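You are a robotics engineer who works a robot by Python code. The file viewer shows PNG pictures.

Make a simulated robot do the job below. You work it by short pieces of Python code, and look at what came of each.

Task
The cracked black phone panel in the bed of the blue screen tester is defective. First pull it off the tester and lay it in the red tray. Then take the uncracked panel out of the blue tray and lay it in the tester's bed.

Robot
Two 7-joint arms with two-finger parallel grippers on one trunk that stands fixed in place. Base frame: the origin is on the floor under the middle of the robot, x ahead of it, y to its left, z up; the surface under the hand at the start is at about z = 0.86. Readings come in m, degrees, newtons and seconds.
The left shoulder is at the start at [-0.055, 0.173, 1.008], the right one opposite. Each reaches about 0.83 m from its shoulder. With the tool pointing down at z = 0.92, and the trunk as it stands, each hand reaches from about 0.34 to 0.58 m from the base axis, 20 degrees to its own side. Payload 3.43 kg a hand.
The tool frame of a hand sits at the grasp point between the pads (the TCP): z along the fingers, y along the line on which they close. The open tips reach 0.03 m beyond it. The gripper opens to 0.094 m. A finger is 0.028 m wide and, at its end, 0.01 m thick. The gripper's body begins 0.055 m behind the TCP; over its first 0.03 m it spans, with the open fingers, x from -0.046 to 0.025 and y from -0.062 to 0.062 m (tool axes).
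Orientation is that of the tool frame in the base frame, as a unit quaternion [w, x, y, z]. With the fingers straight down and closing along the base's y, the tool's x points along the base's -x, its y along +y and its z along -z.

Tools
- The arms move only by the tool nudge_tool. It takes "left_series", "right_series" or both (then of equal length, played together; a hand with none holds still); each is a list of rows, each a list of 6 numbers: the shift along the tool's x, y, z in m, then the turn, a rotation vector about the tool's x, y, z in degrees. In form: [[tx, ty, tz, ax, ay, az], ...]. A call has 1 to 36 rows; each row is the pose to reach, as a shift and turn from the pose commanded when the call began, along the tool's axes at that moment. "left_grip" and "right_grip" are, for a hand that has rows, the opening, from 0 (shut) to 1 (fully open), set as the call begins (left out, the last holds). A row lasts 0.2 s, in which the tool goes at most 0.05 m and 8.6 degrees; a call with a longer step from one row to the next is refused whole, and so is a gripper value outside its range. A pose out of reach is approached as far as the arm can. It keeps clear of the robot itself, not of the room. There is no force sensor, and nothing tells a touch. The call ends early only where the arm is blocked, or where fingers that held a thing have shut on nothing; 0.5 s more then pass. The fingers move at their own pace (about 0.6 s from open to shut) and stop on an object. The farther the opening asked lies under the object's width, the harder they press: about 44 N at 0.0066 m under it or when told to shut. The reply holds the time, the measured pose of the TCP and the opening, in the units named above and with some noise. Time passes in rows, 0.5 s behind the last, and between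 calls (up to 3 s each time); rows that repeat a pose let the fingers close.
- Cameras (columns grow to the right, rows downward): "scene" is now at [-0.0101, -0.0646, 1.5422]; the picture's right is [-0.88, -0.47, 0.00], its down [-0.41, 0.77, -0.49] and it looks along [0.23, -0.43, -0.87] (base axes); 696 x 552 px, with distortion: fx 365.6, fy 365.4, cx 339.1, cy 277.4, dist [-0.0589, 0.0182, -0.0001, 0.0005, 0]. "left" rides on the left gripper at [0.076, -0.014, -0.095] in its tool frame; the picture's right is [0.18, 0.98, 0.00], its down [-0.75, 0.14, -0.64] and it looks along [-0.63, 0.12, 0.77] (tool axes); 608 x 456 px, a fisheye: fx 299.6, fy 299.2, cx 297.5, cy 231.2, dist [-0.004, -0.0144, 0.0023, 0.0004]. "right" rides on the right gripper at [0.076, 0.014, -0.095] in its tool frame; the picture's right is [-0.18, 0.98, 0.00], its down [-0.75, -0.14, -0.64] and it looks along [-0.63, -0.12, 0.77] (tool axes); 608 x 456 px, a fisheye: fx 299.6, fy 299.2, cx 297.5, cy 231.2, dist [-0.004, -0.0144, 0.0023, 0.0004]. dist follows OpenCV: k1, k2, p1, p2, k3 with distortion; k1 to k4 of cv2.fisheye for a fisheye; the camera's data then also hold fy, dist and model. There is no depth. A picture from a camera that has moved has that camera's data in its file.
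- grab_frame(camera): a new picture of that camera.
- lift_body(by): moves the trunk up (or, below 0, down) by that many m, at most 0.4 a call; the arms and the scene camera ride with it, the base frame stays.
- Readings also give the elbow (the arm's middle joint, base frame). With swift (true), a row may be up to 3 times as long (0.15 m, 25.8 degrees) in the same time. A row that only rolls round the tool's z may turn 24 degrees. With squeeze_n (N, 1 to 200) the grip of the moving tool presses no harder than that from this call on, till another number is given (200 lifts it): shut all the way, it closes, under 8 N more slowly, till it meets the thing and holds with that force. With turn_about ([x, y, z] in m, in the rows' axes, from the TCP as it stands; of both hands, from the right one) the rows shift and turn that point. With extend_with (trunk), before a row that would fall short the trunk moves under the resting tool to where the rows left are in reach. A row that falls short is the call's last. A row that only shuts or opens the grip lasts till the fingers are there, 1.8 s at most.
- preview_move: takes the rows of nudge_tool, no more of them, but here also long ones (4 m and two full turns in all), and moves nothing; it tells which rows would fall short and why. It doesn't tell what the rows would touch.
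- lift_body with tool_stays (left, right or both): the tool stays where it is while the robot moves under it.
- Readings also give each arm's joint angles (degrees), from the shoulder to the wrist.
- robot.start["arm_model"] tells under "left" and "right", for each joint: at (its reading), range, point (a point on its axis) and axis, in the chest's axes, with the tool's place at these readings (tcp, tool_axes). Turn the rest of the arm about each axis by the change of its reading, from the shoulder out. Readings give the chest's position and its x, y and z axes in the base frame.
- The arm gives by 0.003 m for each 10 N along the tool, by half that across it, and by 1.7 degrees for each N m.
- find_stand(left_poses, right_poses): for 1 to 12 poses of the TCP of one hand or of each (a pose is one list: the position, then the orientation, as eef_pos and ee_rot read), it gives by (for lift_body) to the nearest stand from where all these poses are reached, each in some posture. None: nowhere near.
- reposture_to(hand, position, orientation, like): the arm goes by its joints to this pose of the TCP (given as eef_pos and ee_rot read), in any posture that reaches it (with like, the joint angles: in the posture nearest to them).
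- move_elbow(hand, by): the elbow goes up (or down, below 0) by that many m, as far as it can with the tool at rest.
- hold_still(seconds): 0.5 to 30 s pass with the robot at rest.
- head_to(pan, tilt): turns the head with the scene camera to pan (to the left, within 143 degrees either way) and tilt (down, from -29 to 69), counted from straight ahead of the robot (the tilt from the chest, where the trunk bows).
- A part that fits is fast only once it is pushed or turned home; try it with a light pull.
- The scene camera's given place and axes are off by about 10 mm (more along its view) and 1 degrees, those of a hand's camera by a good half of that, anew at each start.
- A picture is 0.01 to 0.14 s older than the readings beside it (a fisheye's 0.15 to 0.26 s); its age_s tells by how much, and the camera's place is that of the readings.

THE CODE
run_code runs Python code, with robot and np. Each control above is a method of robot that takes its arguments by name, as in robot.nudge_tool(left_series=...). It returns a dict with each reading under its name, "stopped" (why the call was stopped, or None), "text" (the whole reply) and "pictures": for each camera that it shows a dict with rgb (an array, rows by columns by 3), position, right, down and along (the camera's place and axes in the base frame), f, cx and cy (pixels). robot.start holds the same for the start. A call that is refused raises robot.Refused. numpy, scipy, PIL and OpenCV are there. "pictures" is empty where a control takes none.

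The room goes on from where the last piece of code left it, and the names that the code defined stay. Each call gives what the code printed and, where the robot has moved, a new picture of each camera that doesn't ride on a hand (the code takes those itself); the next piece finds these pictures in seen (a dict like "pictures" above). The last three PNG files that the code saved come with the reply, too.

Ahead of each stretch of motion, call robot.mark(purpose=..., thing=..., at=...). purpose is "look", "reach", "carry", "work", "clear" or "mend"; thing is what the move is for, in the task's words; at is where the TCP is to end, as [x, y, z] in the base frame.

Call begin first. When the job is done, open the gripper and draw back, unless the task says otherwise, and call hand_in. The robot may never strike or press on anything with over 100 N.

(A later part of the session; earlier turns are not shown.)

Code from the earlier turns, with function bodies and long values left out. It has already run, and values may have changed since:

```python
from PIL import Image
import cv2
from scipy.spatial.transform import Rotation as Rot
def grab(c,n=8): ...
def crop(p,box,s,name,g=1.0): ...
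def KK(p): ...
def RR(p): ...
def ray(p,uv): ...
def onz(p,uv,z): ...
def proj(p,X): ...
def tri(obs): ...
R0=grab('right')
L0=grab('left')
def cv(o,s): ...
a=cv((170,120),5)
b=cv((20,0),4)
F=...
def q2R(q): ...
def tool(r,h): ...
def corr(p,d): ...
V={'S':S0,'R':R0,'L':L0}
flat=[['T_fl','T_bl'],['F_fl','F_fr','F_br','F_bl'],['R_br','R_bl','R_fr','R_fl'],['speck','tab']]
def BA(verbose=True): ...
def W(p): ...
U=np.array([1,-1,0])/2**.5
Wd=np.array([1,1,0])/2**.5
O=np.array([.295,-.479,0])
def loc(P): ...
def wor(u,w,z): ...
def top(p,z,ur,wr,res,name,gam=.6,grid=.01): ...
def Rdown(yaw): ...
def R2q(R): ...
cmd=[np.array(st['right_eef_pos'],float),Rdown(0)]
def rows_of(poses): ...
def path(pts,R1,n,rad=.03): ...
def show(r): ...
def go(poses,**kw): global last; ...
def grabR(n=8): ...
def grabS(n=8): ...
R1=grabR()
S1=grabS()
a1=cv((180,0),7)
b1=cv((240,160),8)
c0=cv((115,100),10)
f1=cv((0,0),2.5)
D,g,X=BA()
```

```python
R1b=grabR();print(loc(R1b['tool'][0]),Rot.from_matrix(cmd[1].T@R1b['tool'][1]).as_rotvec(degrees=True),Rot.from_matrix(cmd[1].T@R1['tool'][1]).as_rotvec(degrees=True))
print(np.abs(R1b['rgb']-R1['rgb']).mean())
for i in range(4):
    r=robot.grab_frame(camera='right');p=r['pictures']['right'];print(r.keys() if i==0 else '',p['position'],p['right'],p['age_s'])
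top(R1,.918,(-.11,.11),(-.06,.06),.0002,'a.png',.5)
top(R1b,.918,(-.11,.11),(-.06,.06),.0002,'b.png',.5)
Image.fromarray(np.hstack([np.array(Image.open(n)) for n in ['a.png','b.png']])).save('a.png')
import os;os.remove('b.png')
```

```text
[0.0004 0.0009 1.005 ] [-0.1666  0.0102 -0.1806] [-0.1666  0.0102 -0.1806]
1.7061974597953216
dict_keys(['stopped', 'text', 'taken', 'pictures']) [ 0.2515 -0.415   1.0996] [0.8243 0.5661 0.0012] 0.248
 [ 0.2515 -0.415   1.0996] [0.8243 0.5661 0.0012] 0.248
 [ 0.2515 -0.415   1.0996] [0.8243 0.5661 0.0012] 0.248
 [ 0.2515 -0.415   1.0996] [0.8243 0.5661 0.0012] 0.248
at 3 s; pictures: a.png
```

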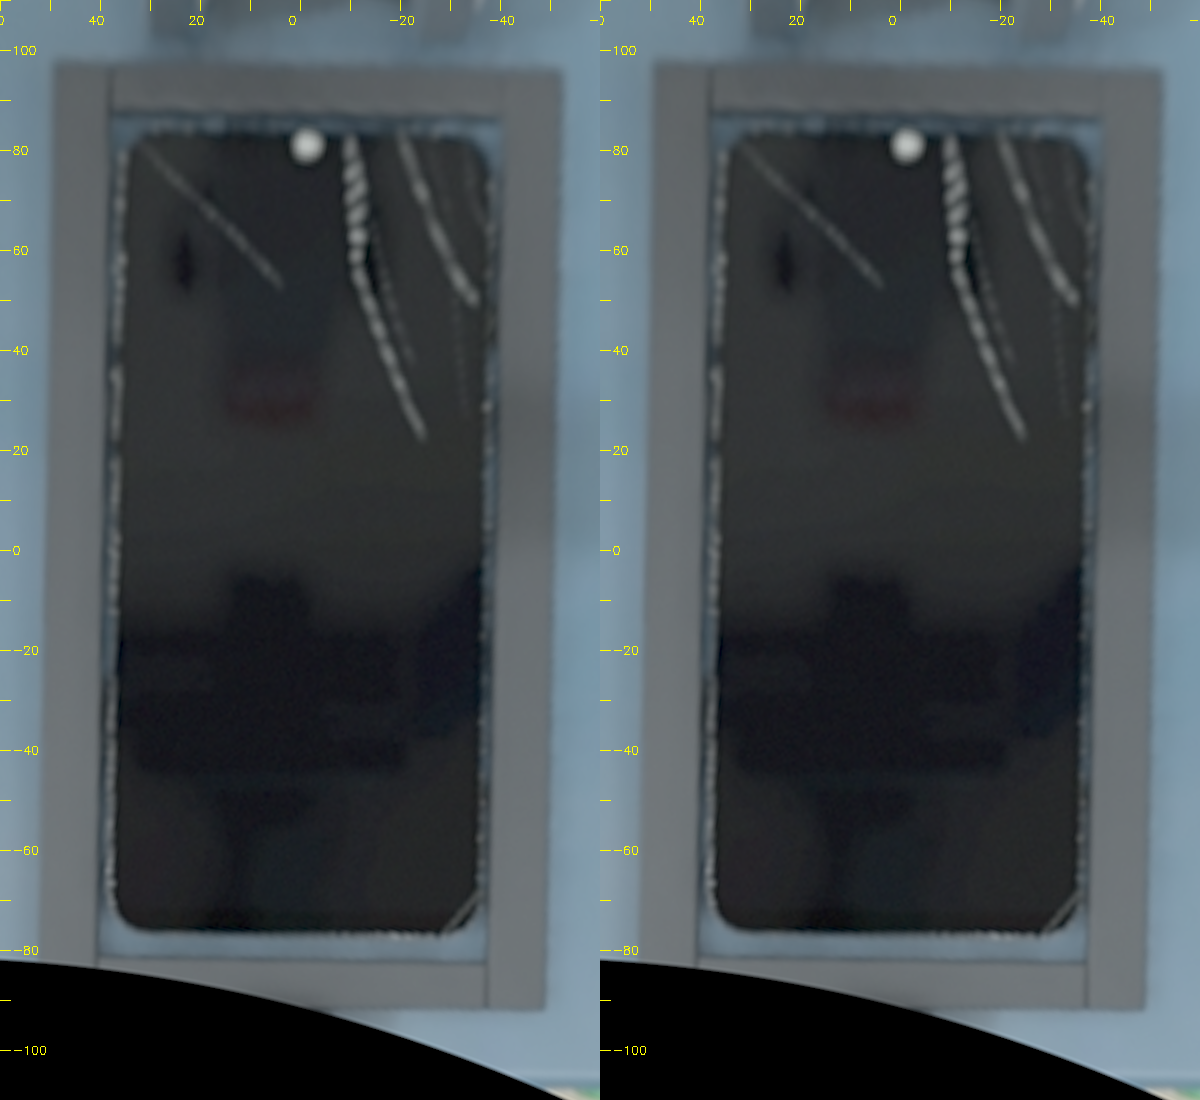

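```python
r=robot.hold_still(seconds=.5);show(r)
R1old=R1;R1=grabR();print(loc(R1['tool'][0]),Rot.from_matrix(cmd[1].T@R1['tool'][1]).as_rotvec(degrees=True))
def gray(p): return np.clip(255*(np.asarray(p['rgb'],float).mean(2)/255)**.6,0,255).astype(np.uint8)
def track(p,q,uv,guess=None,win=21):
    uv=np.float32(uv).reshape(-1,1,2);gs=uv.copy() if guess is None else np.float32(guess).reshape(-1,1,2)
    o,s,e=cv2.calcOpticalFlowPyrLK(gray(p),gray(q),uv,gs,winSize=(win,win),maxLevel=1,flags=cv2.OPTFLOW_USE_INITIAL_FLOW)
    return o.reshape(-1,2).astype(float)
ks=[k for k in F if 'R1' in F[k]];old=np.array([F[k]['R1'] for k in ks]);new=track(R1old,R1,old)
for k,o,n in zip(ks,old,new): print(k,(n-o).round(2));F[k]['R1']=n
V['R1']=R1
flat[1]+=['I_br','I_fr','I_fl','J_fr'];flat[3]+=['speck2'];flat.append(['dot','cr1','cr2','cr3'])
D,g,X=BA()
for k in X: print(k,loc(X[k]))
```

```text
stopped None loc [0.0005 0.0004 1.0045] cmd [0.    0.    1.005] rot err [-0.11  0.04 -0.08] grip 0.094 q [19.4, 8.1, -14.8, 84.5, -10.3, 69.9, 11.7] elbow [0.054, -0.3132, 1.2793] chest [-0.0842, 0.0008, 1.0127]
[0.0003 0.001  1.005 ] [-0.1466  0.0168 -0.2349]
F_fr [-3.99  1.03]
F_br [1.32 1.96]
F_bl [2.05 0.5 ]
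dot [1.54 1.25]
R_br [ 2.37 -1.66]
R_bl [ 2.95 -2.88]
cr1 [-0.59  0.74]
cr2 [-0.02  1.28]
cr3 [1.55 1.26]
I_br [1.2 1.9]
I_fr [-3.75  0.97]
I_fl [-2.05 -1.9 ]
J_fr [-4.02  0.74]
speck2 [ 2.77 -2.34]
T_fr [-4.15  2.23]
T_br [1.73 1.72]
B_fr [-0.61  4.01]
hinge [1.61 1.37]
S {'T_fl': (0.0, -0.1), 'T_bl': (0.0, -0.4), 'F_fl': (-0.2, 0.3), 'F_fr': (0.2, 0.1), 'F_br': (0.3, -0.1), 'F_bl': (-0.3, -0.1), 'mag': (-0.2, 0.1), 'dot': (-0.0, 0.1), 'R_br': (-0.4, 0.3), 'R_bl': (0.0, -0.3), 'R_fr': (0.1, -0.2), 'R_fl': (0.2, 0.3), 'tab': (0.1, 0.2), 'T_fr': (0.1, -0.0)}
R {'T_fl': (0.1, 0.1), 'T_bl': (0.1, 0.1), 'F_fl': (-0.1, -0.2), 'F_fr': (-0.3, -0.4), 'F_br': (0.0, -0.0), 'mag': (-0.1, -0.0), 'dot': (0.1, -0.0), 'R_br': (-0.7, 0.3), 'R_bl': (0.2, 0.7), 'R_fr': (0.6, 0.4), 'R_fl': (-0.0, 1.0), 'speck': (-0.1, -0.0), 'tab': (0.3, -0.0), 'cr1': (0.2, -0.3), 'cr2': (-0.3, -0.3), 'cr3': (0.3, -0.1), 'I_br': (0.3, -0.4), 'I_fr': (-0.2, -0.1), 'I_fl': (-0.3, 0.0), 'J_fr': (-0.2, -0.0), 'speck2': (0.5, -0.4), 'T_br': (-0.0, 0.2), 'B_fr': (-0.1, 0.1), 'hinge': (0.7, 0.1)}
L {'T_fl': (-0.0, -0.2), 'T_bl': (0.2, -0.4), 'F_fl': (-0.2, 0.4), 'F_bl': (0.0, 0.3), 'R_br': (0.1, 0.4), 'R_bl': (0.0, 0.5), 'R_fr': (-1.0, -0.7), 'R_fl': (0.0, -0.5), 'speck': (0.3, -0.0), 'tab': (-0.3, 0.1)}
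R1 {'F_fr': (0.4, 0.1), 'F_br': (0.1, -0.0), 'F_bl': (-0.2, -0.2), 'dot': (-0.1, 0.1), 'R_br': (-0.2, -0.5), 'R_bl': (-2.5, -0.8), 'cr1': (0.0, 0.3), 'cr2': (0.3, 0.1), 'cr3': (-0.1, 0.1), 'I_br': (0.0, 0.4), 'I_fr': (0.2, -0.0), 'I_fl': (0.1, -0.2), 'J_fr': (0.1, -0.1), 'speck2': (-0.1, 0.4), 'T_fr': (0.0, -0.0), 'T_br': (-0.1, -0.2), 'B_fr': (-0.0, -0.1), 'hinge': (-0.4, 0.1)}
so R [-0.  -0.2  0.   0.2]
so L [ 0.1 -0.2  0.   0.3]
si R [-0.1  0.3  0.1 -0. ]
si L [ 0.2 -0.1  0.  -0. ]
bc R [-0.1  0.4 -0.3 -0.5]
bc L [-0.2 -0.1 -0.2  0.3]
tip R [ 0.4  0.1 -0.2 -0.4]
tip L [ 0.2  0.3  0.4 -0.2]
GS tip [-0.6 -0.5]
GS tip [-0.6 -0.1]
GS tip [ 0.2 -0.8]
GS so [0.2 0.4]
GS si [0.5 0. ]
S [ 0.0082  0.0009 -0.0116] [ 1.2386  0.5454 -0.1165] [0.0035 0.0025 0.002  0.0029 0.0044 0.0036]
R [ 0.0009  0.006  -0.0034] [-0.2131 -0.4613  0.4255] [0.0005 0.0013 0.0015 0.0034 0.003  0.0018]
L [ 0.001  -0.0037  0.0091] [-0.0143  0.3276 -0.2221] [0.0003 0.0012 0.0014 0.0033 0.0018 0.0014]
{'so': array([ 0.0234,  0.0393, -0.0644]), 'si': array([ 0.0232,  0.0216, -0.0642]), 'bc': array([ 0.0231,  0.0466, -0.056 ]), 'tip': array([0.012 , 0.0479, 0.0296])}
T_fl [ 0.2847 -0.3362  0.9156] [0.0008 0.0006 0.0022]
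T_bl [ 0.4449 -0.497   0.9157] [0.0014 0.0014 0.0023]
F_fl [ 0.2652 -0.3774  0.9206] [0.0008 0.0006 0.0021]
F_fr [ 0.1939 -0.4491  0.9208] [0.0006 0.0007 0.0022]
F_br [ 0.3263 -0.5821  0.9207] [0.0008 0.0016 0.0022]
F_bl [ 0.3979 -0.5095  0.9207] [0.0012 0.0012 0.0022]
mag [ 0.2249 -0.4081  0.9321] [0.0007 0.0008 0.0034]
dot [ 0.351  -0.5349  0.9209] [0.0028 0.0036 0.0057]
R_br [ 0.4223 -0.4203  0.8844] [0.0012 0.001  0.0023]
R_bl [ 0.5077 -0.3354  0.8845] [0.0017 0.0011 0.0024]
R_fr [ 0.282  -0.2838  0.8838] [0.001  0.0009 0.0024]
R_fl [ 0.369  -0.1977  0.8843] [0.0014 0.0008 0.0023]
speck [ 0.524  -0.4764  0.8575] [0.002  0.0017 0.0025]
tab [ 0.3623 -0.1579  0.8572] [0.0013 0.0008 0.0025]
cr1 [ 0.2921 -0.5105  0.9209] [0.0013 0.003  0.0058]
cr2 [ 0.3043 -0.5371  0.9209] [0.0016 0.0037 0.0058]
cr3 [ 0.3346 -0.5117  0.9209] [0.0023 0.003  0.0058]
I_br [ 0.3274 -0.5664  0.9206] [0.0008 0.0015 0.0022]
I_fr [ 0.2087 -0.447   0.9206] [0.0005 0.0007 0.0022]
I_fl [ 0.264  -0.3919  0.9206] [0.0006 0.0005 0.0022]
J_fr [ 0.2022 -0.441   0.9206] [0.0005 0.0007 0.0022]
speck2 [ 0.4919 -0.3885  0.8574] [0.002  0.0012 0.0026]
T_fr [ 0.1535 -0.4687  0.9157] [0.0008 0.0008 0.0022]
T_br [ 0.3135 -0.6308  0.9157] [0.0008 0.002  0.0023]
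B_fr [ 0.1201 -0.6323  0.8782] [0.0034 0.0059 0.0067]
hinge [ 0.3495 -0.582   0.9314] [0.0033 0.0062 0.0069]
T_fl [-0.1083  0.0937  0.9156]
T_bl [0.1187 0.0932 0.9157]
F_fl [-0.0929  0.0508  0.9206]
F_fr [-0.0927 -0.0504  0.9208]
F_br [ 0.095  -0.0508  0.9207]
F_bl [0.0943 0.0512 0.9207]
mag [-0.0997  0.0006  0.9321]
dot [0.0791 0.0001 0.9209]
R_br [0.0485 0.1315 0.8844]
R_bl [0.0489 0.2519 0.8845]
R_fr [-0.1473  0.1288  0.8838]
R_fl [-0.1466  0.2512  0.8843]
speck [0.1601 0.1638 0.8575]
tab [-0.1795  0.2746  0.8572]
cr1 [ 0.0202 -0.0243  0.9209]
cr2 [ 0.0477 -0.0345  0.9209]
cr3 [0.0511 0.0049 0.9209]
I_br [ 0.0847 -0.0389  0.9206]
I_fr [-0.0836 -0.0384  0.9206]
I_fl [-0.0835  0.0397  0.9206]
J_fr [-0.0925 -0.0388  0.9206]
speck2 [0.0752 0.2032 0.8574]
T_fr [-0.1073 -0.0928  0.9157]
T_br [ 0.1204 -0.0942  0.9157]
B_fr [-0.0153 -0.2321  0.8782]
hinge [ 0.1114 -0.0343  0.9314]
at 3 s; pictures: scene
```

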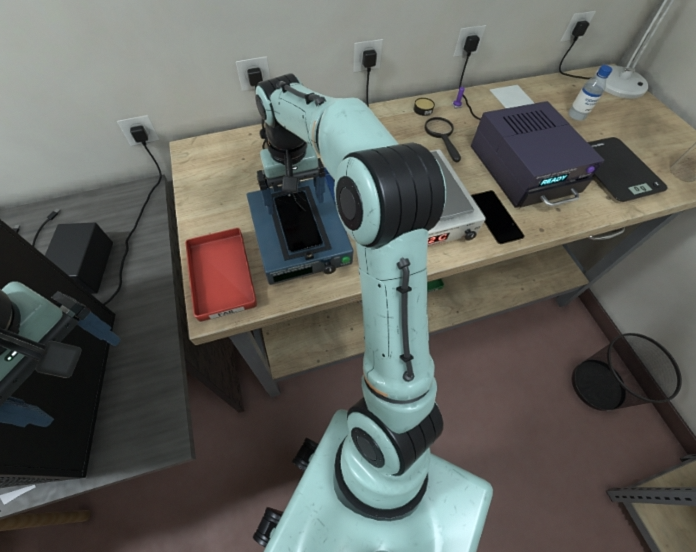

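```python
robot.mark(purpose='reach',thing='cracked black phone panel',at=list(wor(0,0,.951)))
ps=path([wor(0.0005,-0.0005,.959)],Rdown(-44.9),6)
r=go(ps,right_grip=.9)
r=robot.hold_still(seconds=.5);show(r)
R2=grabR();S2=grabS();print(loc(R2['tool'][0]),Rot.from_matrix(cmd[1].T@R2['tool'][1]).as_rotvec(degrees=True))
crop(R2,(0,0,608,456),2.5,'a.png',.6)
ims=[]
for p in (R0,R1,R2):
    top(p,.9207,(-.11,.11),(-.06,.06),.0002,'b.png',.5);ims.append(np.array(Image.open('b.png')))
Image.fromarray(np.hstack(ims)).save('b.png')
```

```text
stopped None loc [-0.0006 -0.0004  0.9594] cmd [ 0.0005 -0.0005  0.959 ] rot err [-0.11  0.04  0.02] grip 0.085 q [20.7, 10.5, -15.5, 89.6, -9.5, 62.2, 11.0] elbow [0.0656, -0.3176, 1.2677] chest [-0.0842, 0.0008, 1.0127]
stopped None loc [-0.0006 -0.0004  0.9595] cmd [ 0.0005 -0.0005  0.959 ] rot err [-0.11  0.04  0.02] grip 0.085 q [20.7, 10.5, -15.5, 89.7, -9.6, 62.2, 11.0] elbow [0.0656, -0.3176, 1.2677] chest [-0.0842, 0.0008, 1.0127]
[ 0.0003 -0.0015  0.9593] [-0.1445 -0.061  -0.0922]
at 5 s; pictures: scene, a.png, b.png
```

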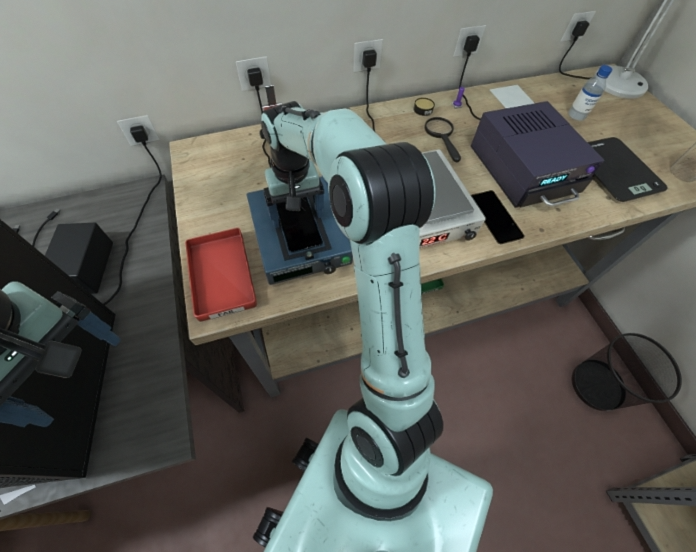

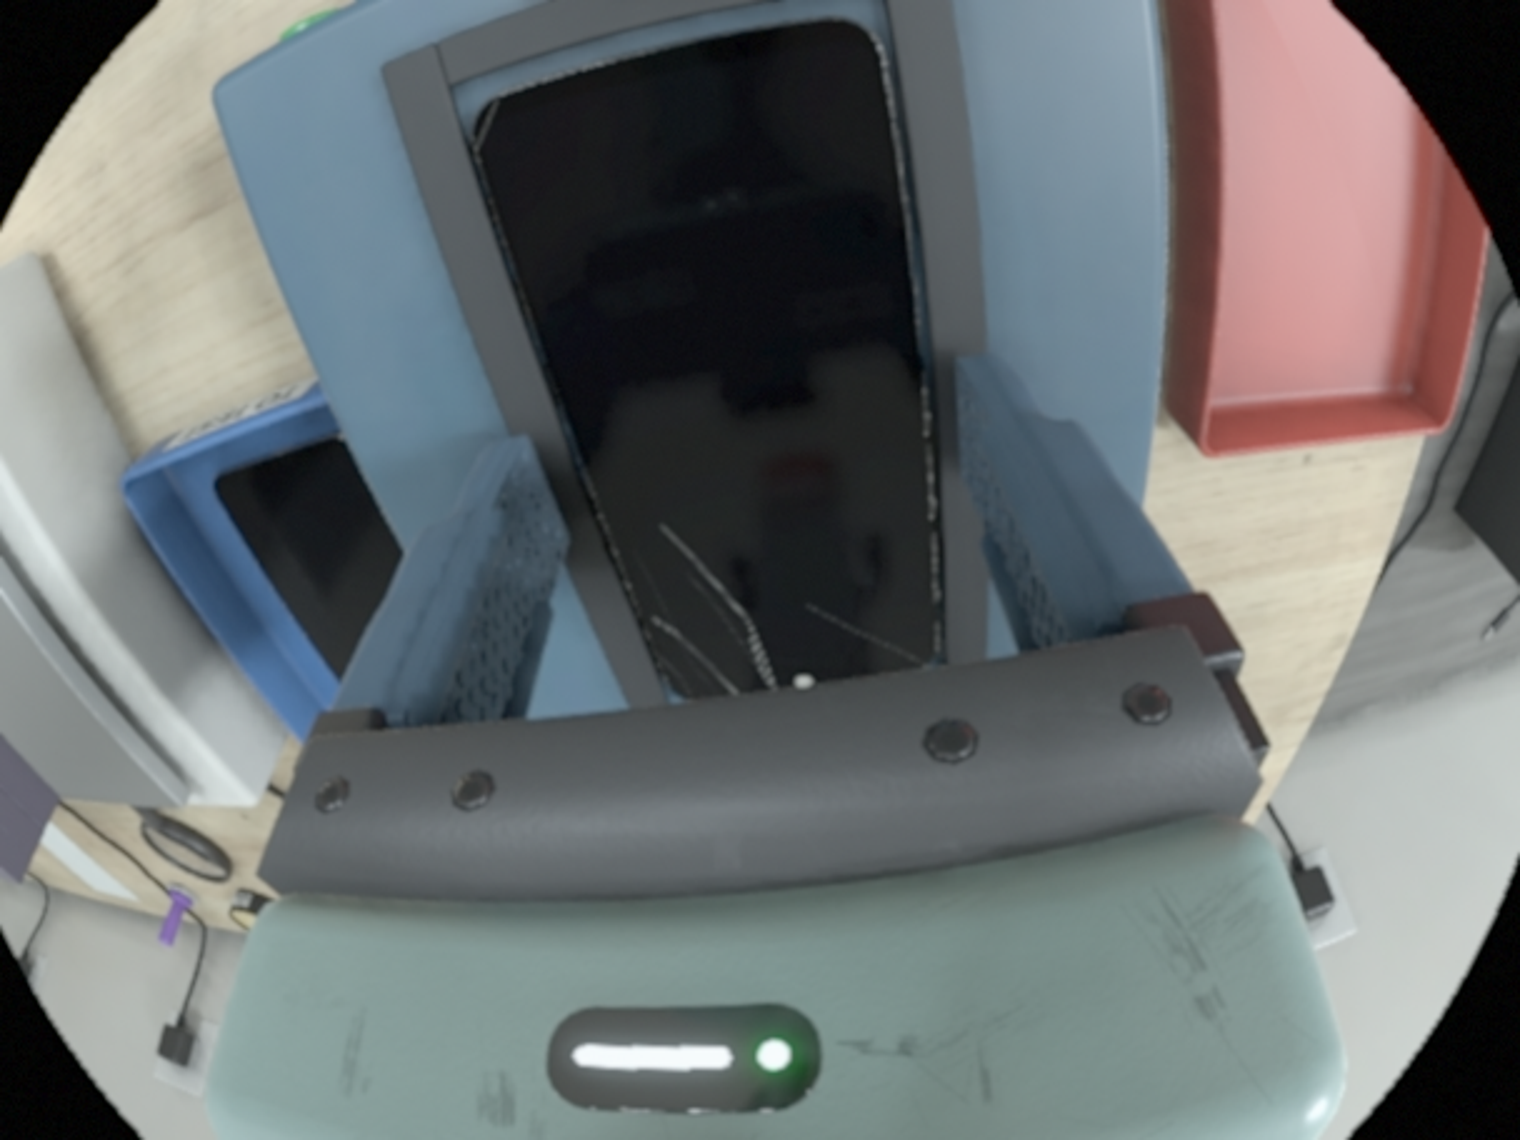

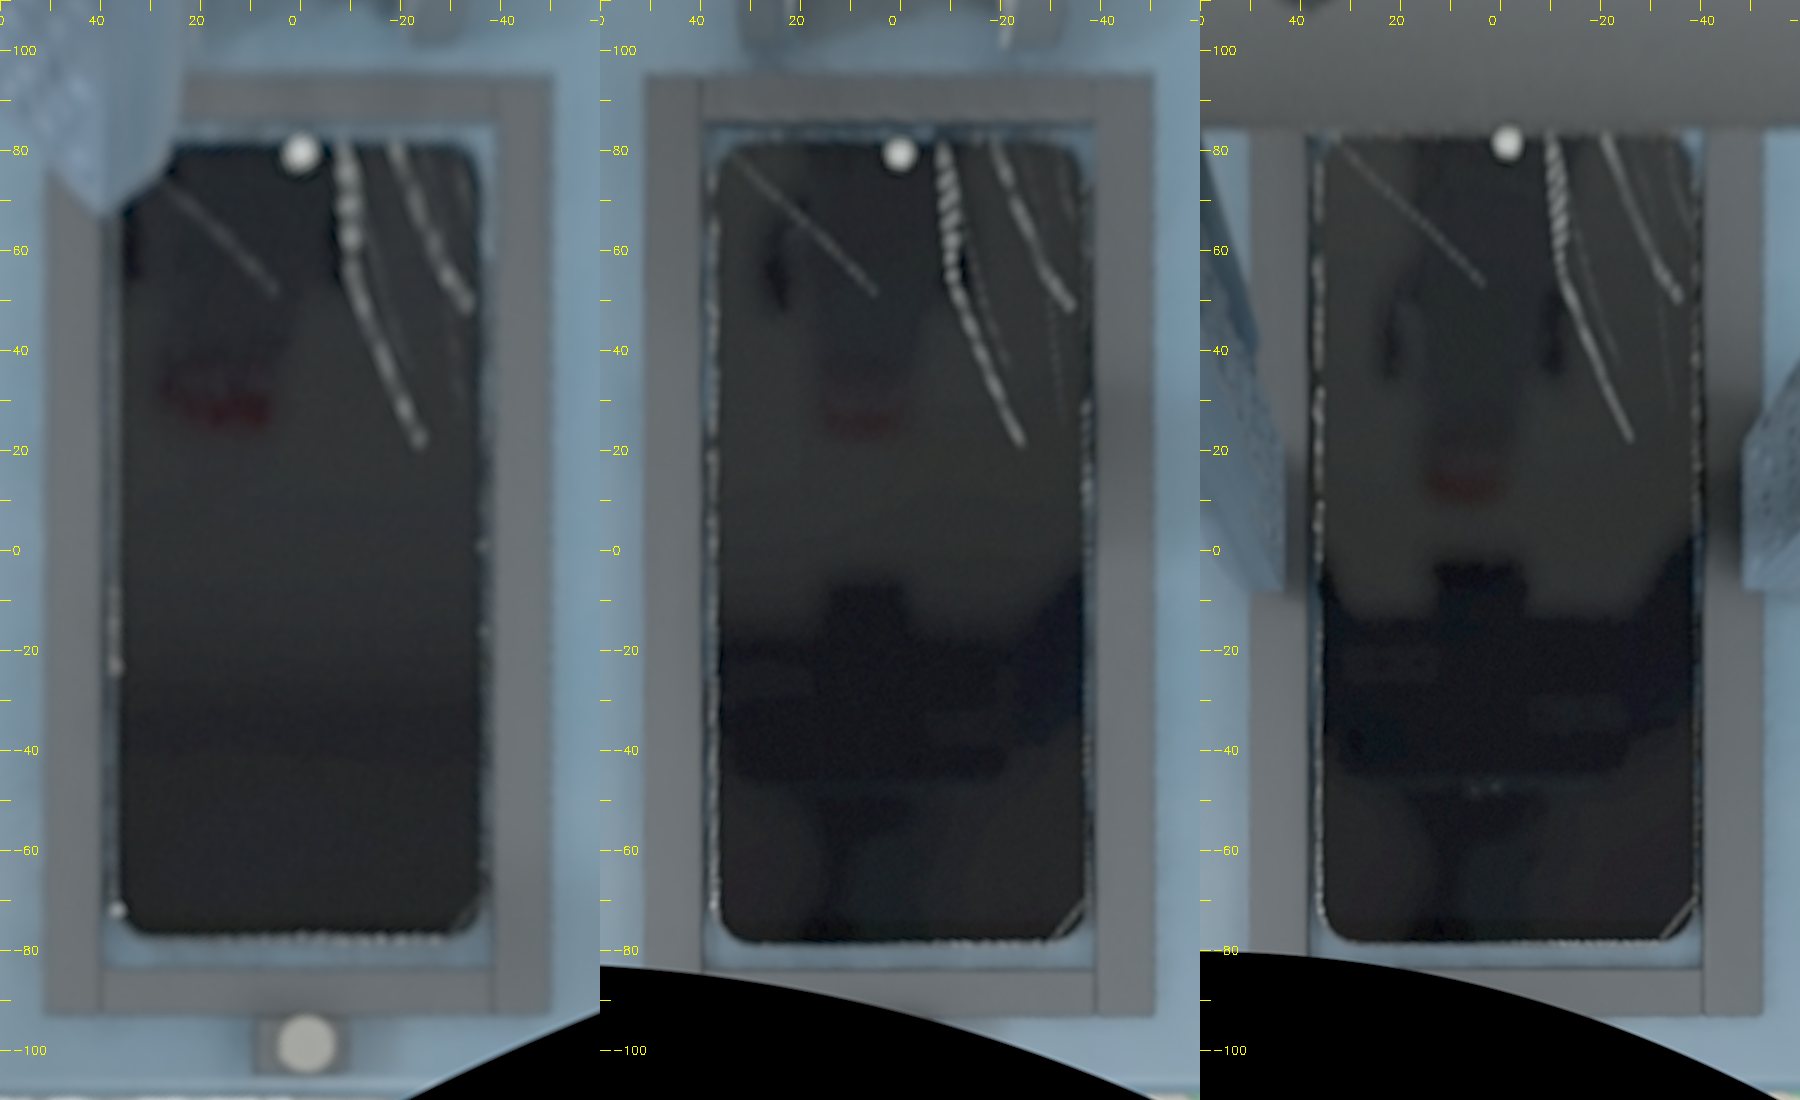

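```python
from scipy.ndimage import gaussian_filter1d
def samp(p,z,us,ws):
    ww,uu=np.meshgrid(ws,us);P=O+uu[...,None]*U+ww[...,None]*Wd+[0,0,z]
    uv=proj(W(p),P.reshape(-1,3)).reshape(*ww.shape,2).astype(np.float32)
    return cv2.remap(np.float32(p['rgb']),uv[...,0],uv[...,1],cv2.INTER_CUBIC)
def plot(curves,xs,name,ymax=130,size=(1800,700)):
    im=np.full((size[1],size[0],3),255,np.uint8)
    for t in np.arange(np.ceil(xs[0]*1000),xs[-1]*1000):
        x=int((t/1000-xs[0])/(xs[-1]-xs[0])*size[0]);cv2.line(im,(x,0),(x,size[1]),(170,)*3 if t%5==0 else (230,)*3)
        if t%5==0: cv2.putText(im,str(int(t)),(x-10,15),0,.45,(0,0,0))
    for cu,col in zip(curves,[(255,0,0),(0,160,0),(0,0,255),(0,0,0),(200,0,200)]):
        cv2.polylines(im,[np.int32(np.c_[(xs-xs[0])/(xs[-1]-xs[0])*size[0],size[1]*(1-cu/ymax)])],False,col,1,cv2.LINE_AA)
    Image.fromarray(im).save(name)
def edge(xs,cu,x0,half=.002):
    d=np.abs(gaussian_filter1d(cu,3,order=1));m=np.abs(xs-x0)<half;w=np.clip(d[m]-.4*d[m].max(),0,None);return (xs[m]*w).sum()/w.sum()
ws=np.arange(-.06,.06,.0001);cs=[]
for p in (R0,R1,R2):
    cu=samp(p,.9207,np.arange(-.065,-.02,.0005),ws).mean(0);cs.append(cu[:,1])
    e=[edge(ws,cu[:,1],x,.003) for x in (-.0515,.051)];print(np.array(e)*1000,np.diff(e)*1000,loc(W(p)['position']))
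plot(cs,ws,'a.png')
```

```text
[-50.6799  51.67  ] [102.3499] [-0.1204  0.0411  1.1995]
[-51.2276  51.5646] [102.7923] [-0.0736  0.0149  1.106 ]
[-52.8561  50.3871] [103.2432] [-0.0737  0.0125  1.0602]
at 5 s; pictures: a.png
```

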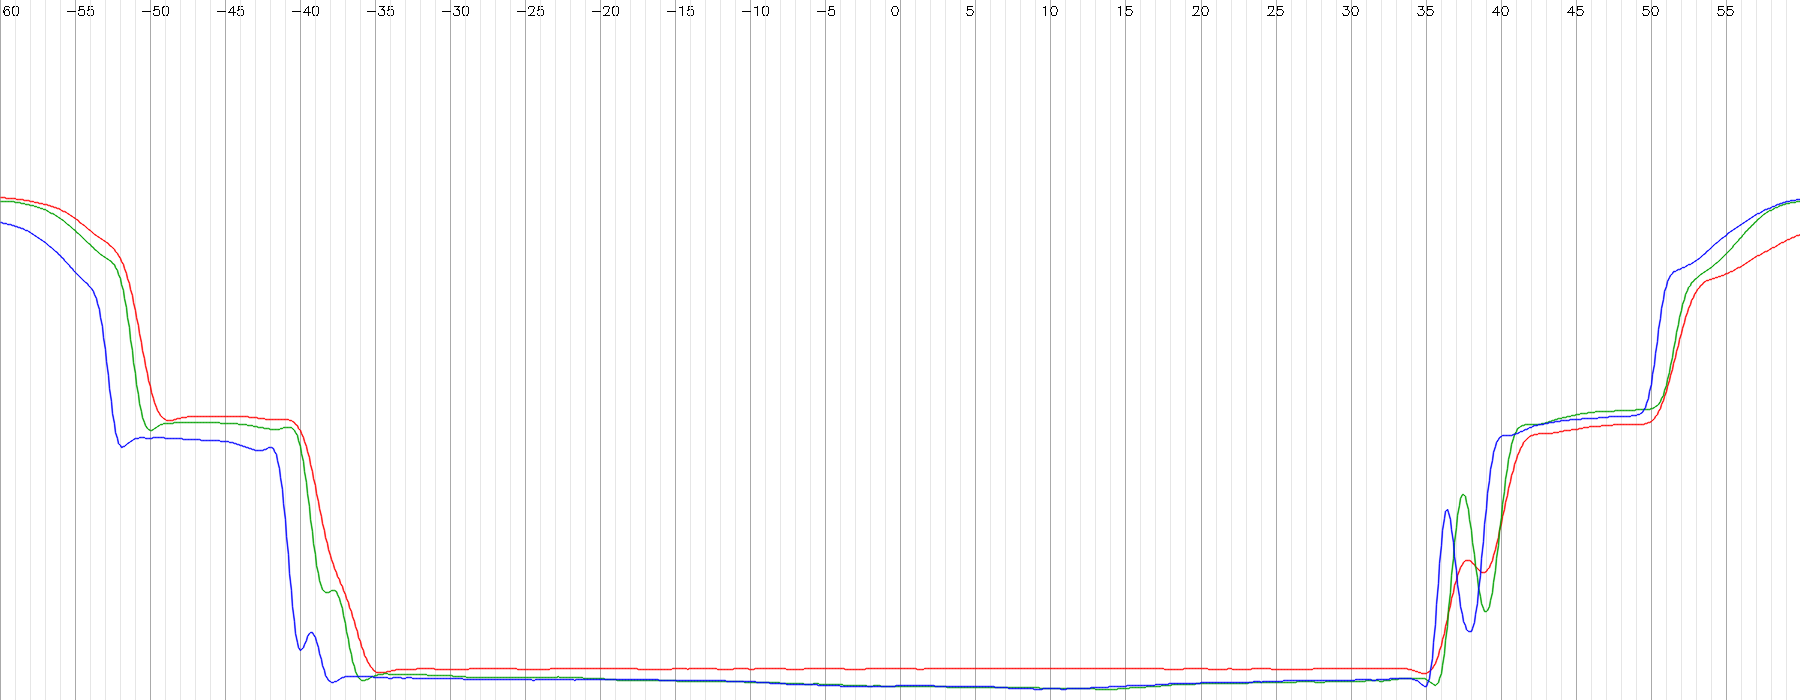

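```python
tgt=wor(0.0005,0,.9528)
robot.mark(purpose='reach',thing='cracked black phone panel',at=list(tgt))
r=go(path([tgt],Rdown(-44.9),3))
r=go([(cmd[0].copy(),cmd[1].copy())],right_grip=0,squeeze_n=25)
R3=grabR();print(loc(R3['tool'][0]))
crop(R3,(0,0,608,456),2.5,'a.png',.6)
top(R3,.9231,(-.11,.11),(-.06,.06),.0002,'b.png',.5)
for p in (R0,R1,R2,R3):
    cu=samp(p,.9231,np.arange(-.065,-.03,.0005),ws).mean(0)
    e=[edge(ws,cu[:,1],x,.003) for x in (-.051,.051)];print(np.array(e)*1000,np.diff(e)*1000,loc(W(p)['position']))
```

```text
stopped None loc [-0.0005  0.0008  0.9535] cmd [ 0.0005 -0.      0.9528] rot err [0.04 0.11 0.02] grip 0.0851 q [20.9, 11.0, -15.5, 90.1, -9.5, 61.2, 11.1] elbow [0.0658, -0.3207, 1.2708] chest [-0.0842, 0.0008, 1.0127]
stopped None loc [-0.0004  0.0011  0.9535] cmd [ 0.0005 -0.      0.9528] rot err [0.04 0.11 0.02] grip 0.0732 q [20.8, 11.0, -15.5, 90.1, -9.6, 61.3, 11.2] elbow [0.0658, -0.3207, 1.2708] chest [-0.0842, 0.0008, 1.0127]
[0.001  0.0008 0.9522]
[-49.8811  51.5996] [101.4807] [-0.1204  0.0411  1.1995]
[-50.3789  51.1011] [101.4799] [-0.0736  0.0149  1.106 ]
[-51.7286  49.7493] [101.4779] [-0.0737  0.0125  1.0602]
[-49.6458  50.72  ] [100.3658] [-0.073   0.0148  1.0531]
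at 7 s; pictures: scene, a.png, b.png
```

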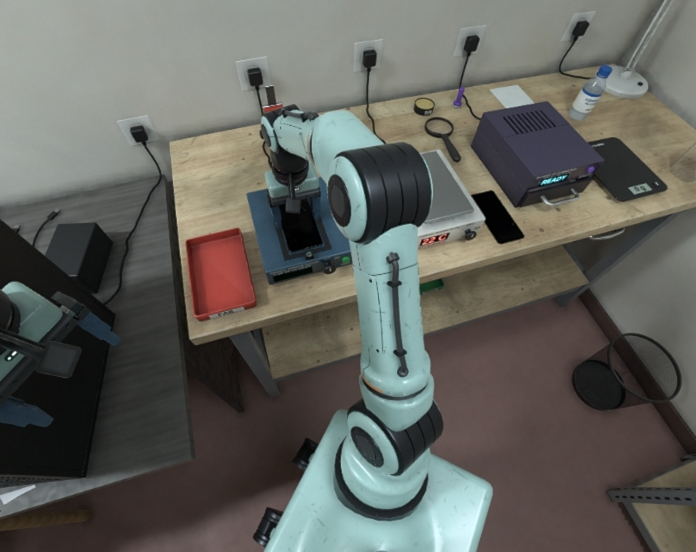

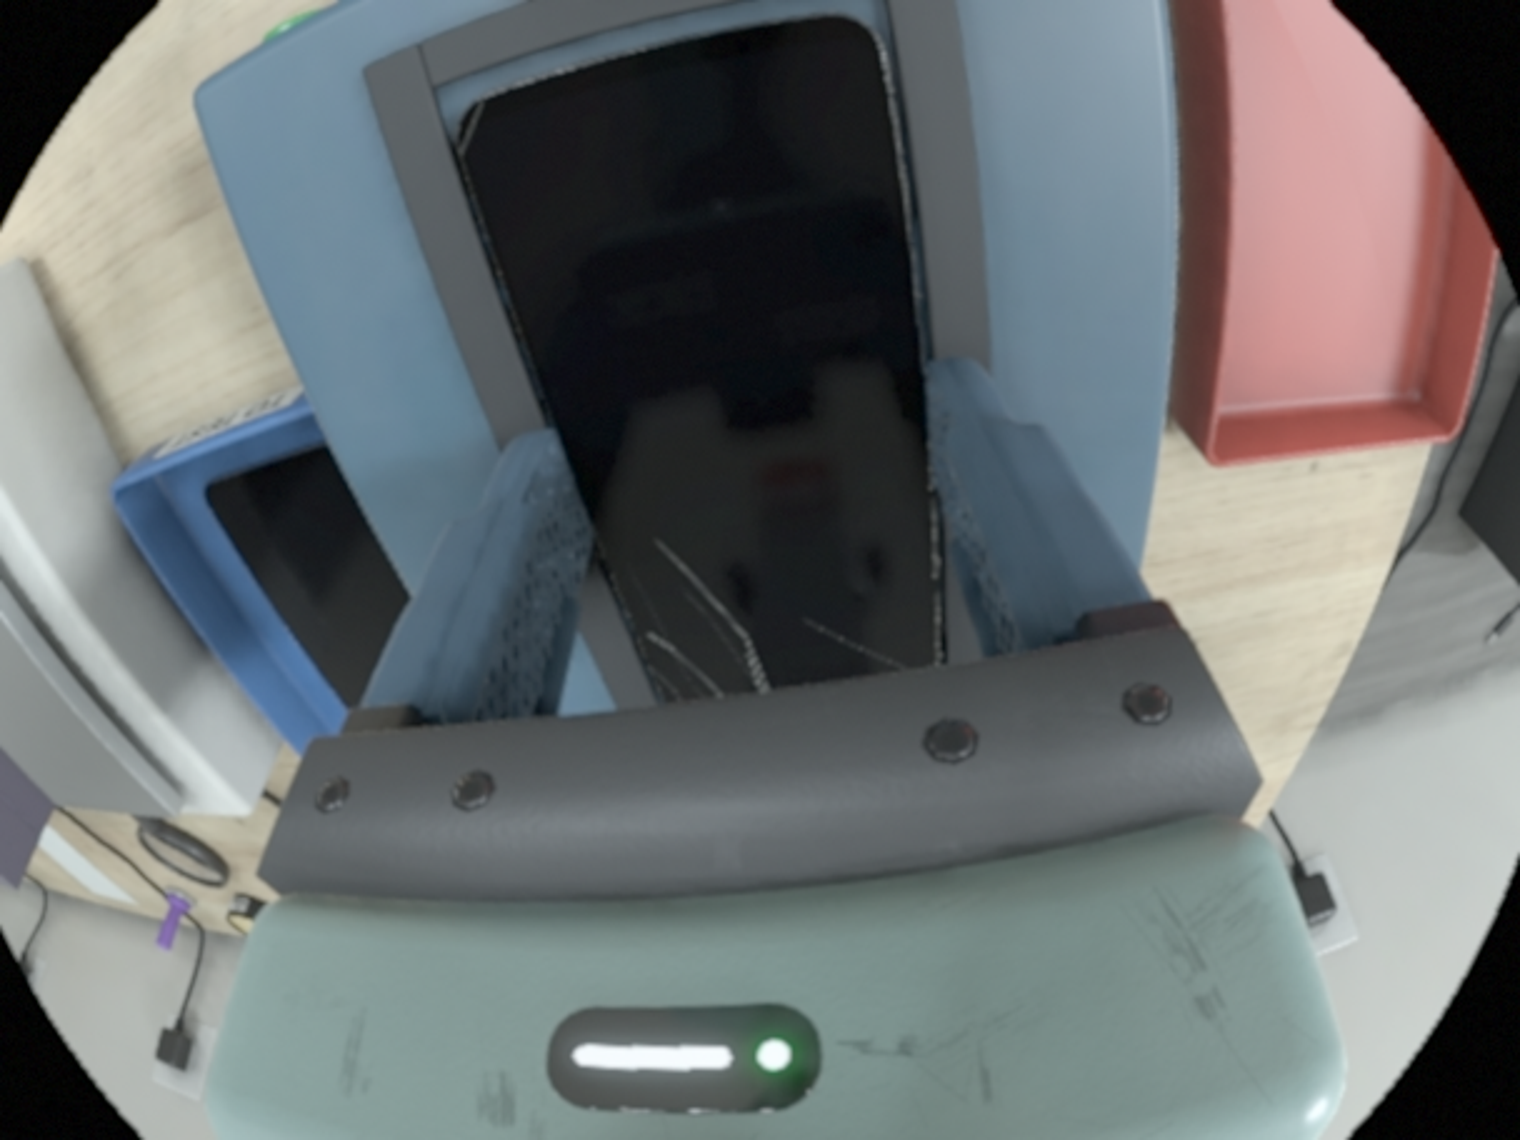

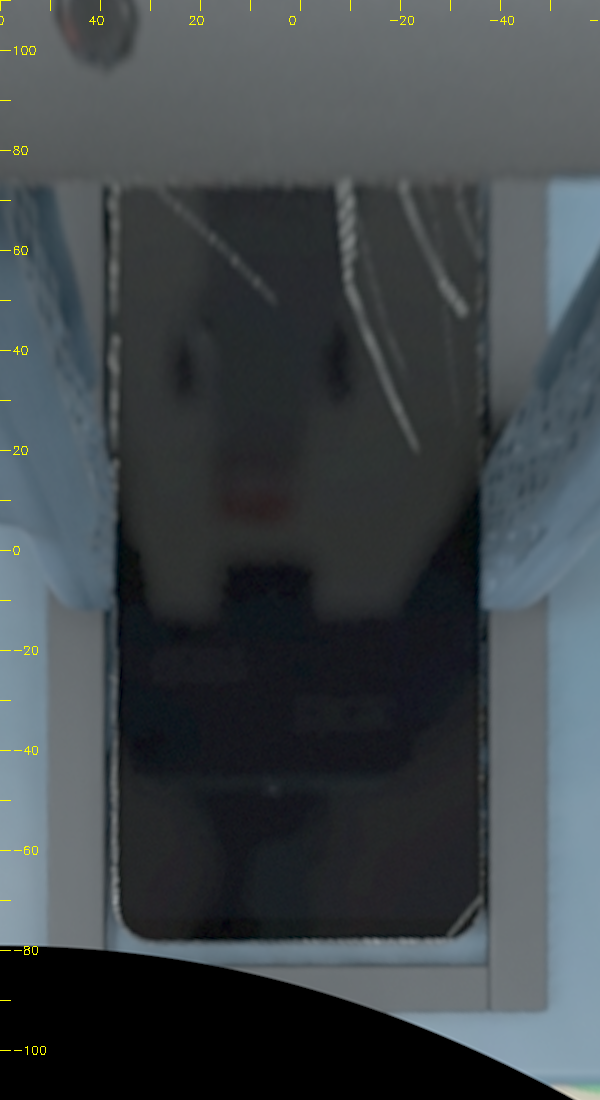

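```python
tgt=wor(0.0005,0,.985)
robot.mark(purpose='work',thing='cracked black phone panel',at=list(tgt))
r=go(path([tgt],Rdown(-44.9),7))
R4=grabR();S4=grabS();L4=grab('left')
crop(R4,(0,0,608,456),2.5,'a.png',.6)
crop(L4,(0,0,220,220),5,'b.png',.6)
```

```text
stopped None loc [0.0001 0.0008 0.9863] cmd [ 0.0005 -0.      0.985 ] rot err [0.   0.   0.02] grip 0.0737 q [19.8, 9.0, -15.2, 86.9, -10.2, 66.4, 11.7] elbow [0.0615, -0.3167, 1.2793] chest [-0.0842, 0.0008, 1.0127]
at 12 s; pictures: scene, a.png, b.png
```

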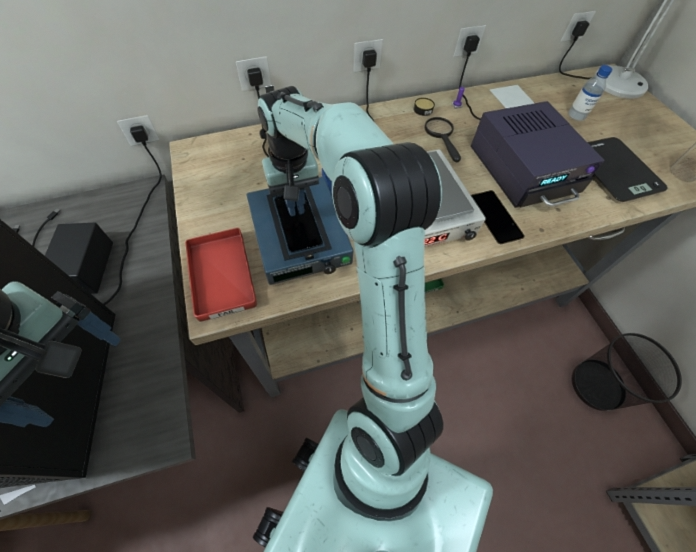

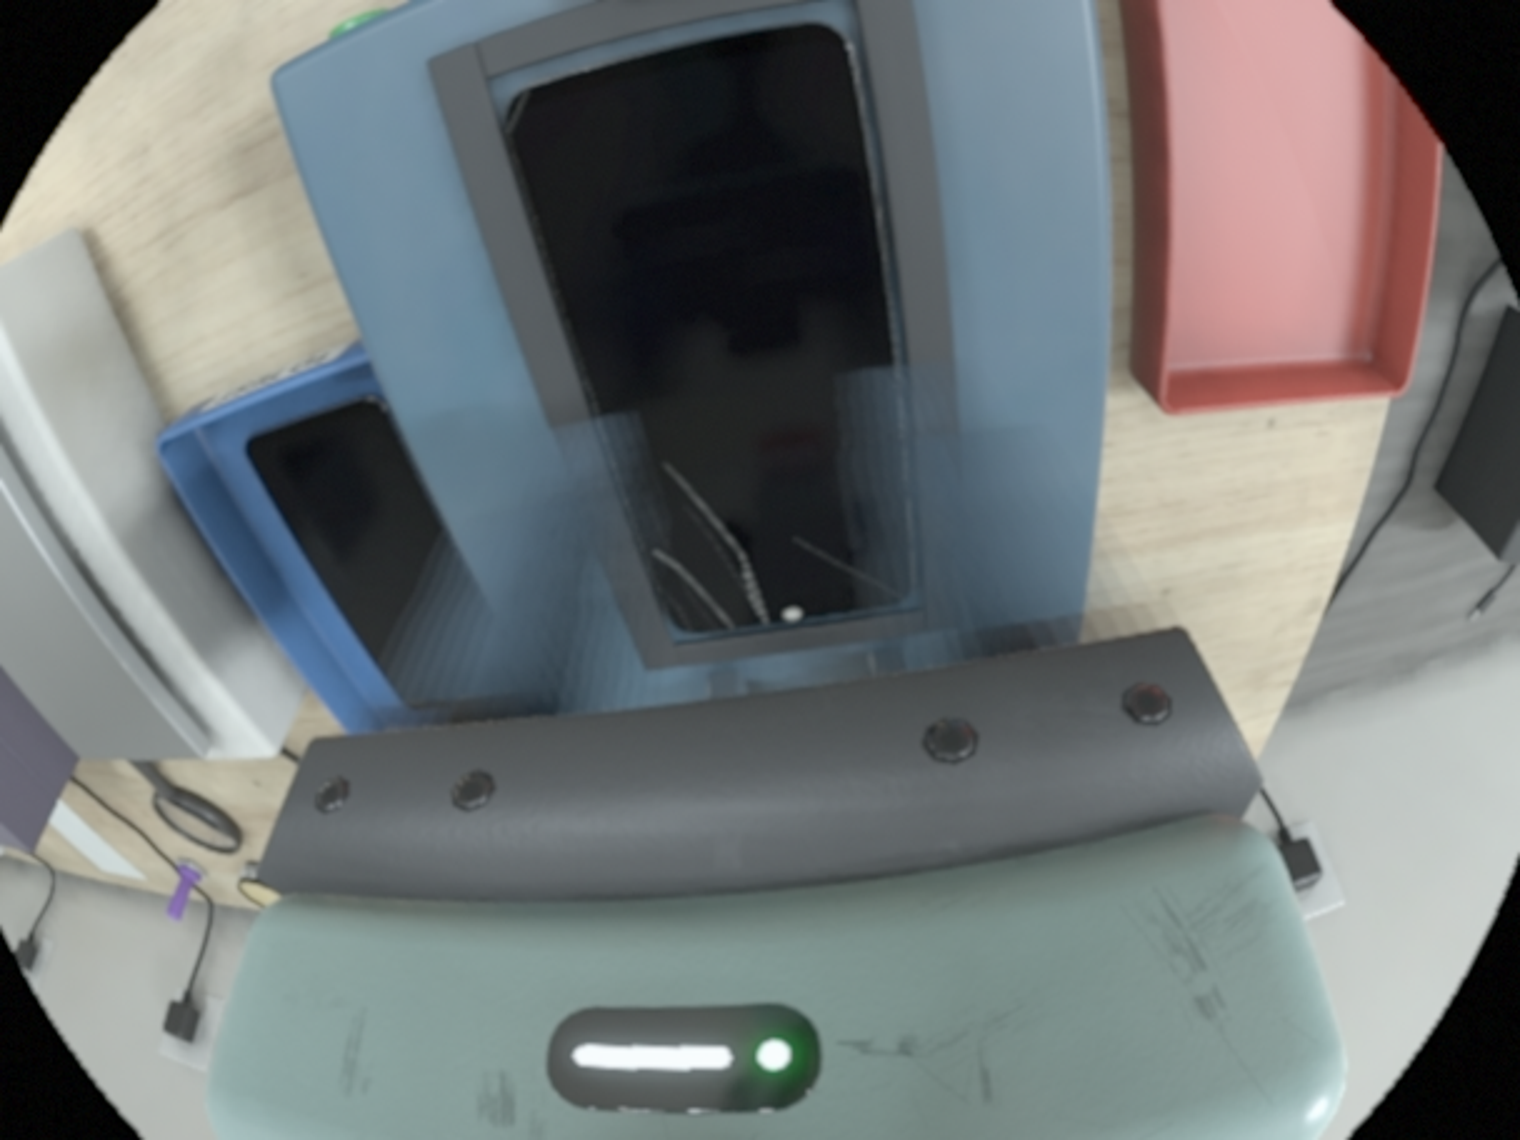

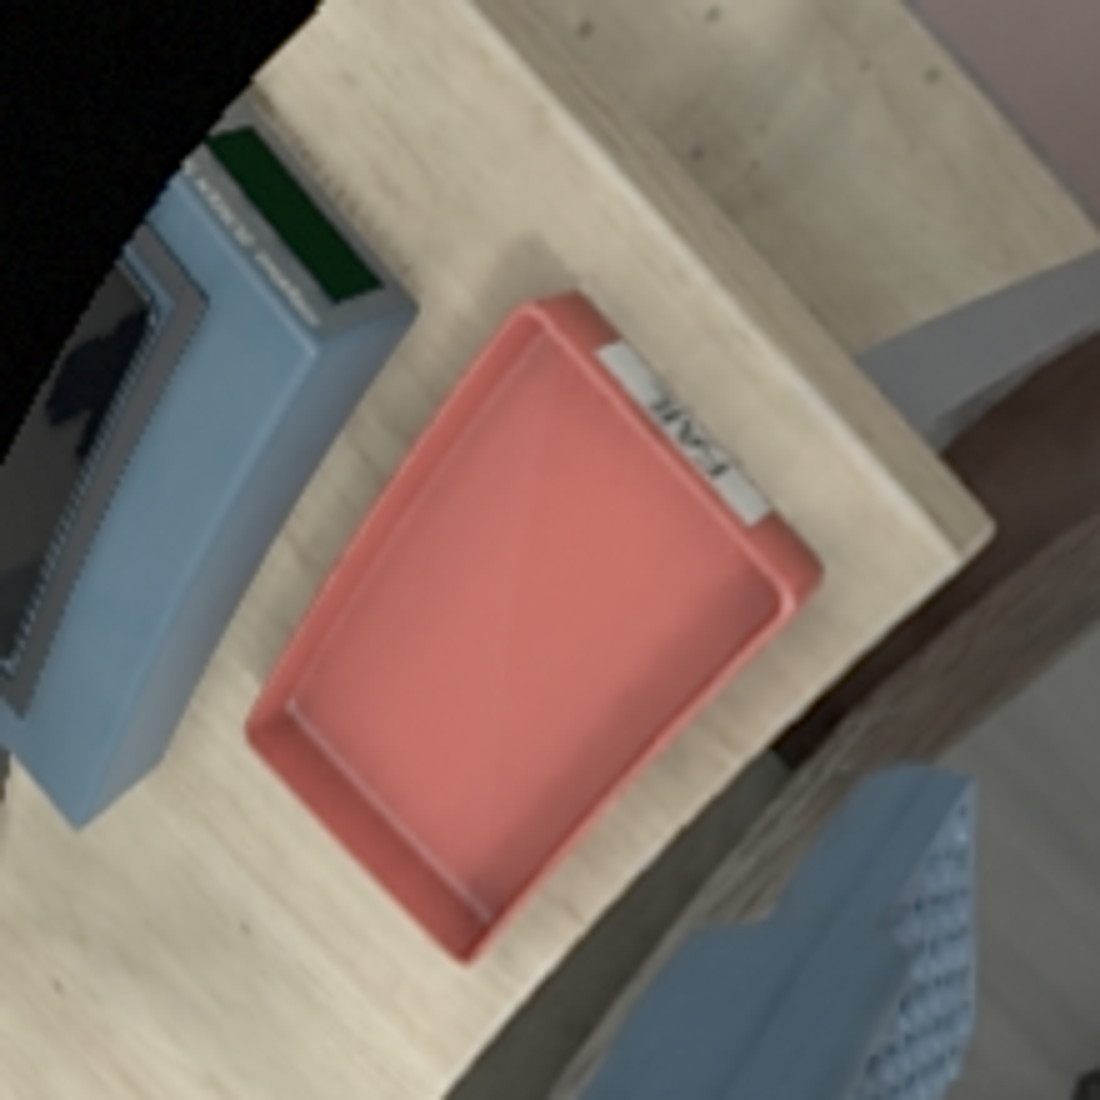

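```python
print(last['text'])
R5=grabR()
ims=[]
for p in (R1,R3,R5):
    top(p,.9231,(-.11,.11),(-.06,.06),.0002,'b.png',.5);ims.append(np.array(Image.open('b.png')))
Image.fromarray(np.hstack(ims)).save('b.png')
crop(R5,(0,0,608,456),2.5,'a.png',.6)
crop(R3,(190,130,410,250),7,'c.png',.5)
```

```text
t: 8.9
left_eef_pos: [0.2957, -0.021, 1.1653]
left_ee_rot: [0.0, 0.0, 1.0, 0.0]
left_grip_width: 0.0941
left_joint angles: [-53.9, 19.6, -9.4, 72.9, -16.7, 96.0, 42.8]
left_elbow: [0.074, 0.1715, 1.3061]
right_eef_pos: [0.2957, -0.4785, 0.9863]
right_ee_rot: [0.0, 0.382, 0.924, 0.0]
right_grip_width: 0.0737
right_joint angles: [19.8, 9.0, -15.2, 86.9, -10.2, 66.4, 11.7]
right_elbow: [0.0615, -0.3167, 1.2793]
right joints allow a turn about the tool's z of: [160.0, -180.0]
trunk travel left (down, up): [-0.285, 0.051]
chest position: [-0.0842, 0.0008, 1.0127]
chest axes: [[0.9903, 0.0, -0.1388], [0.0, 1.0, 0.0], [0.1388, 0.0, 0.9903]]
head pan, tilt: [-62.2, 60.9]
at 12 s; pictures: b.png, a.png, c.png
```

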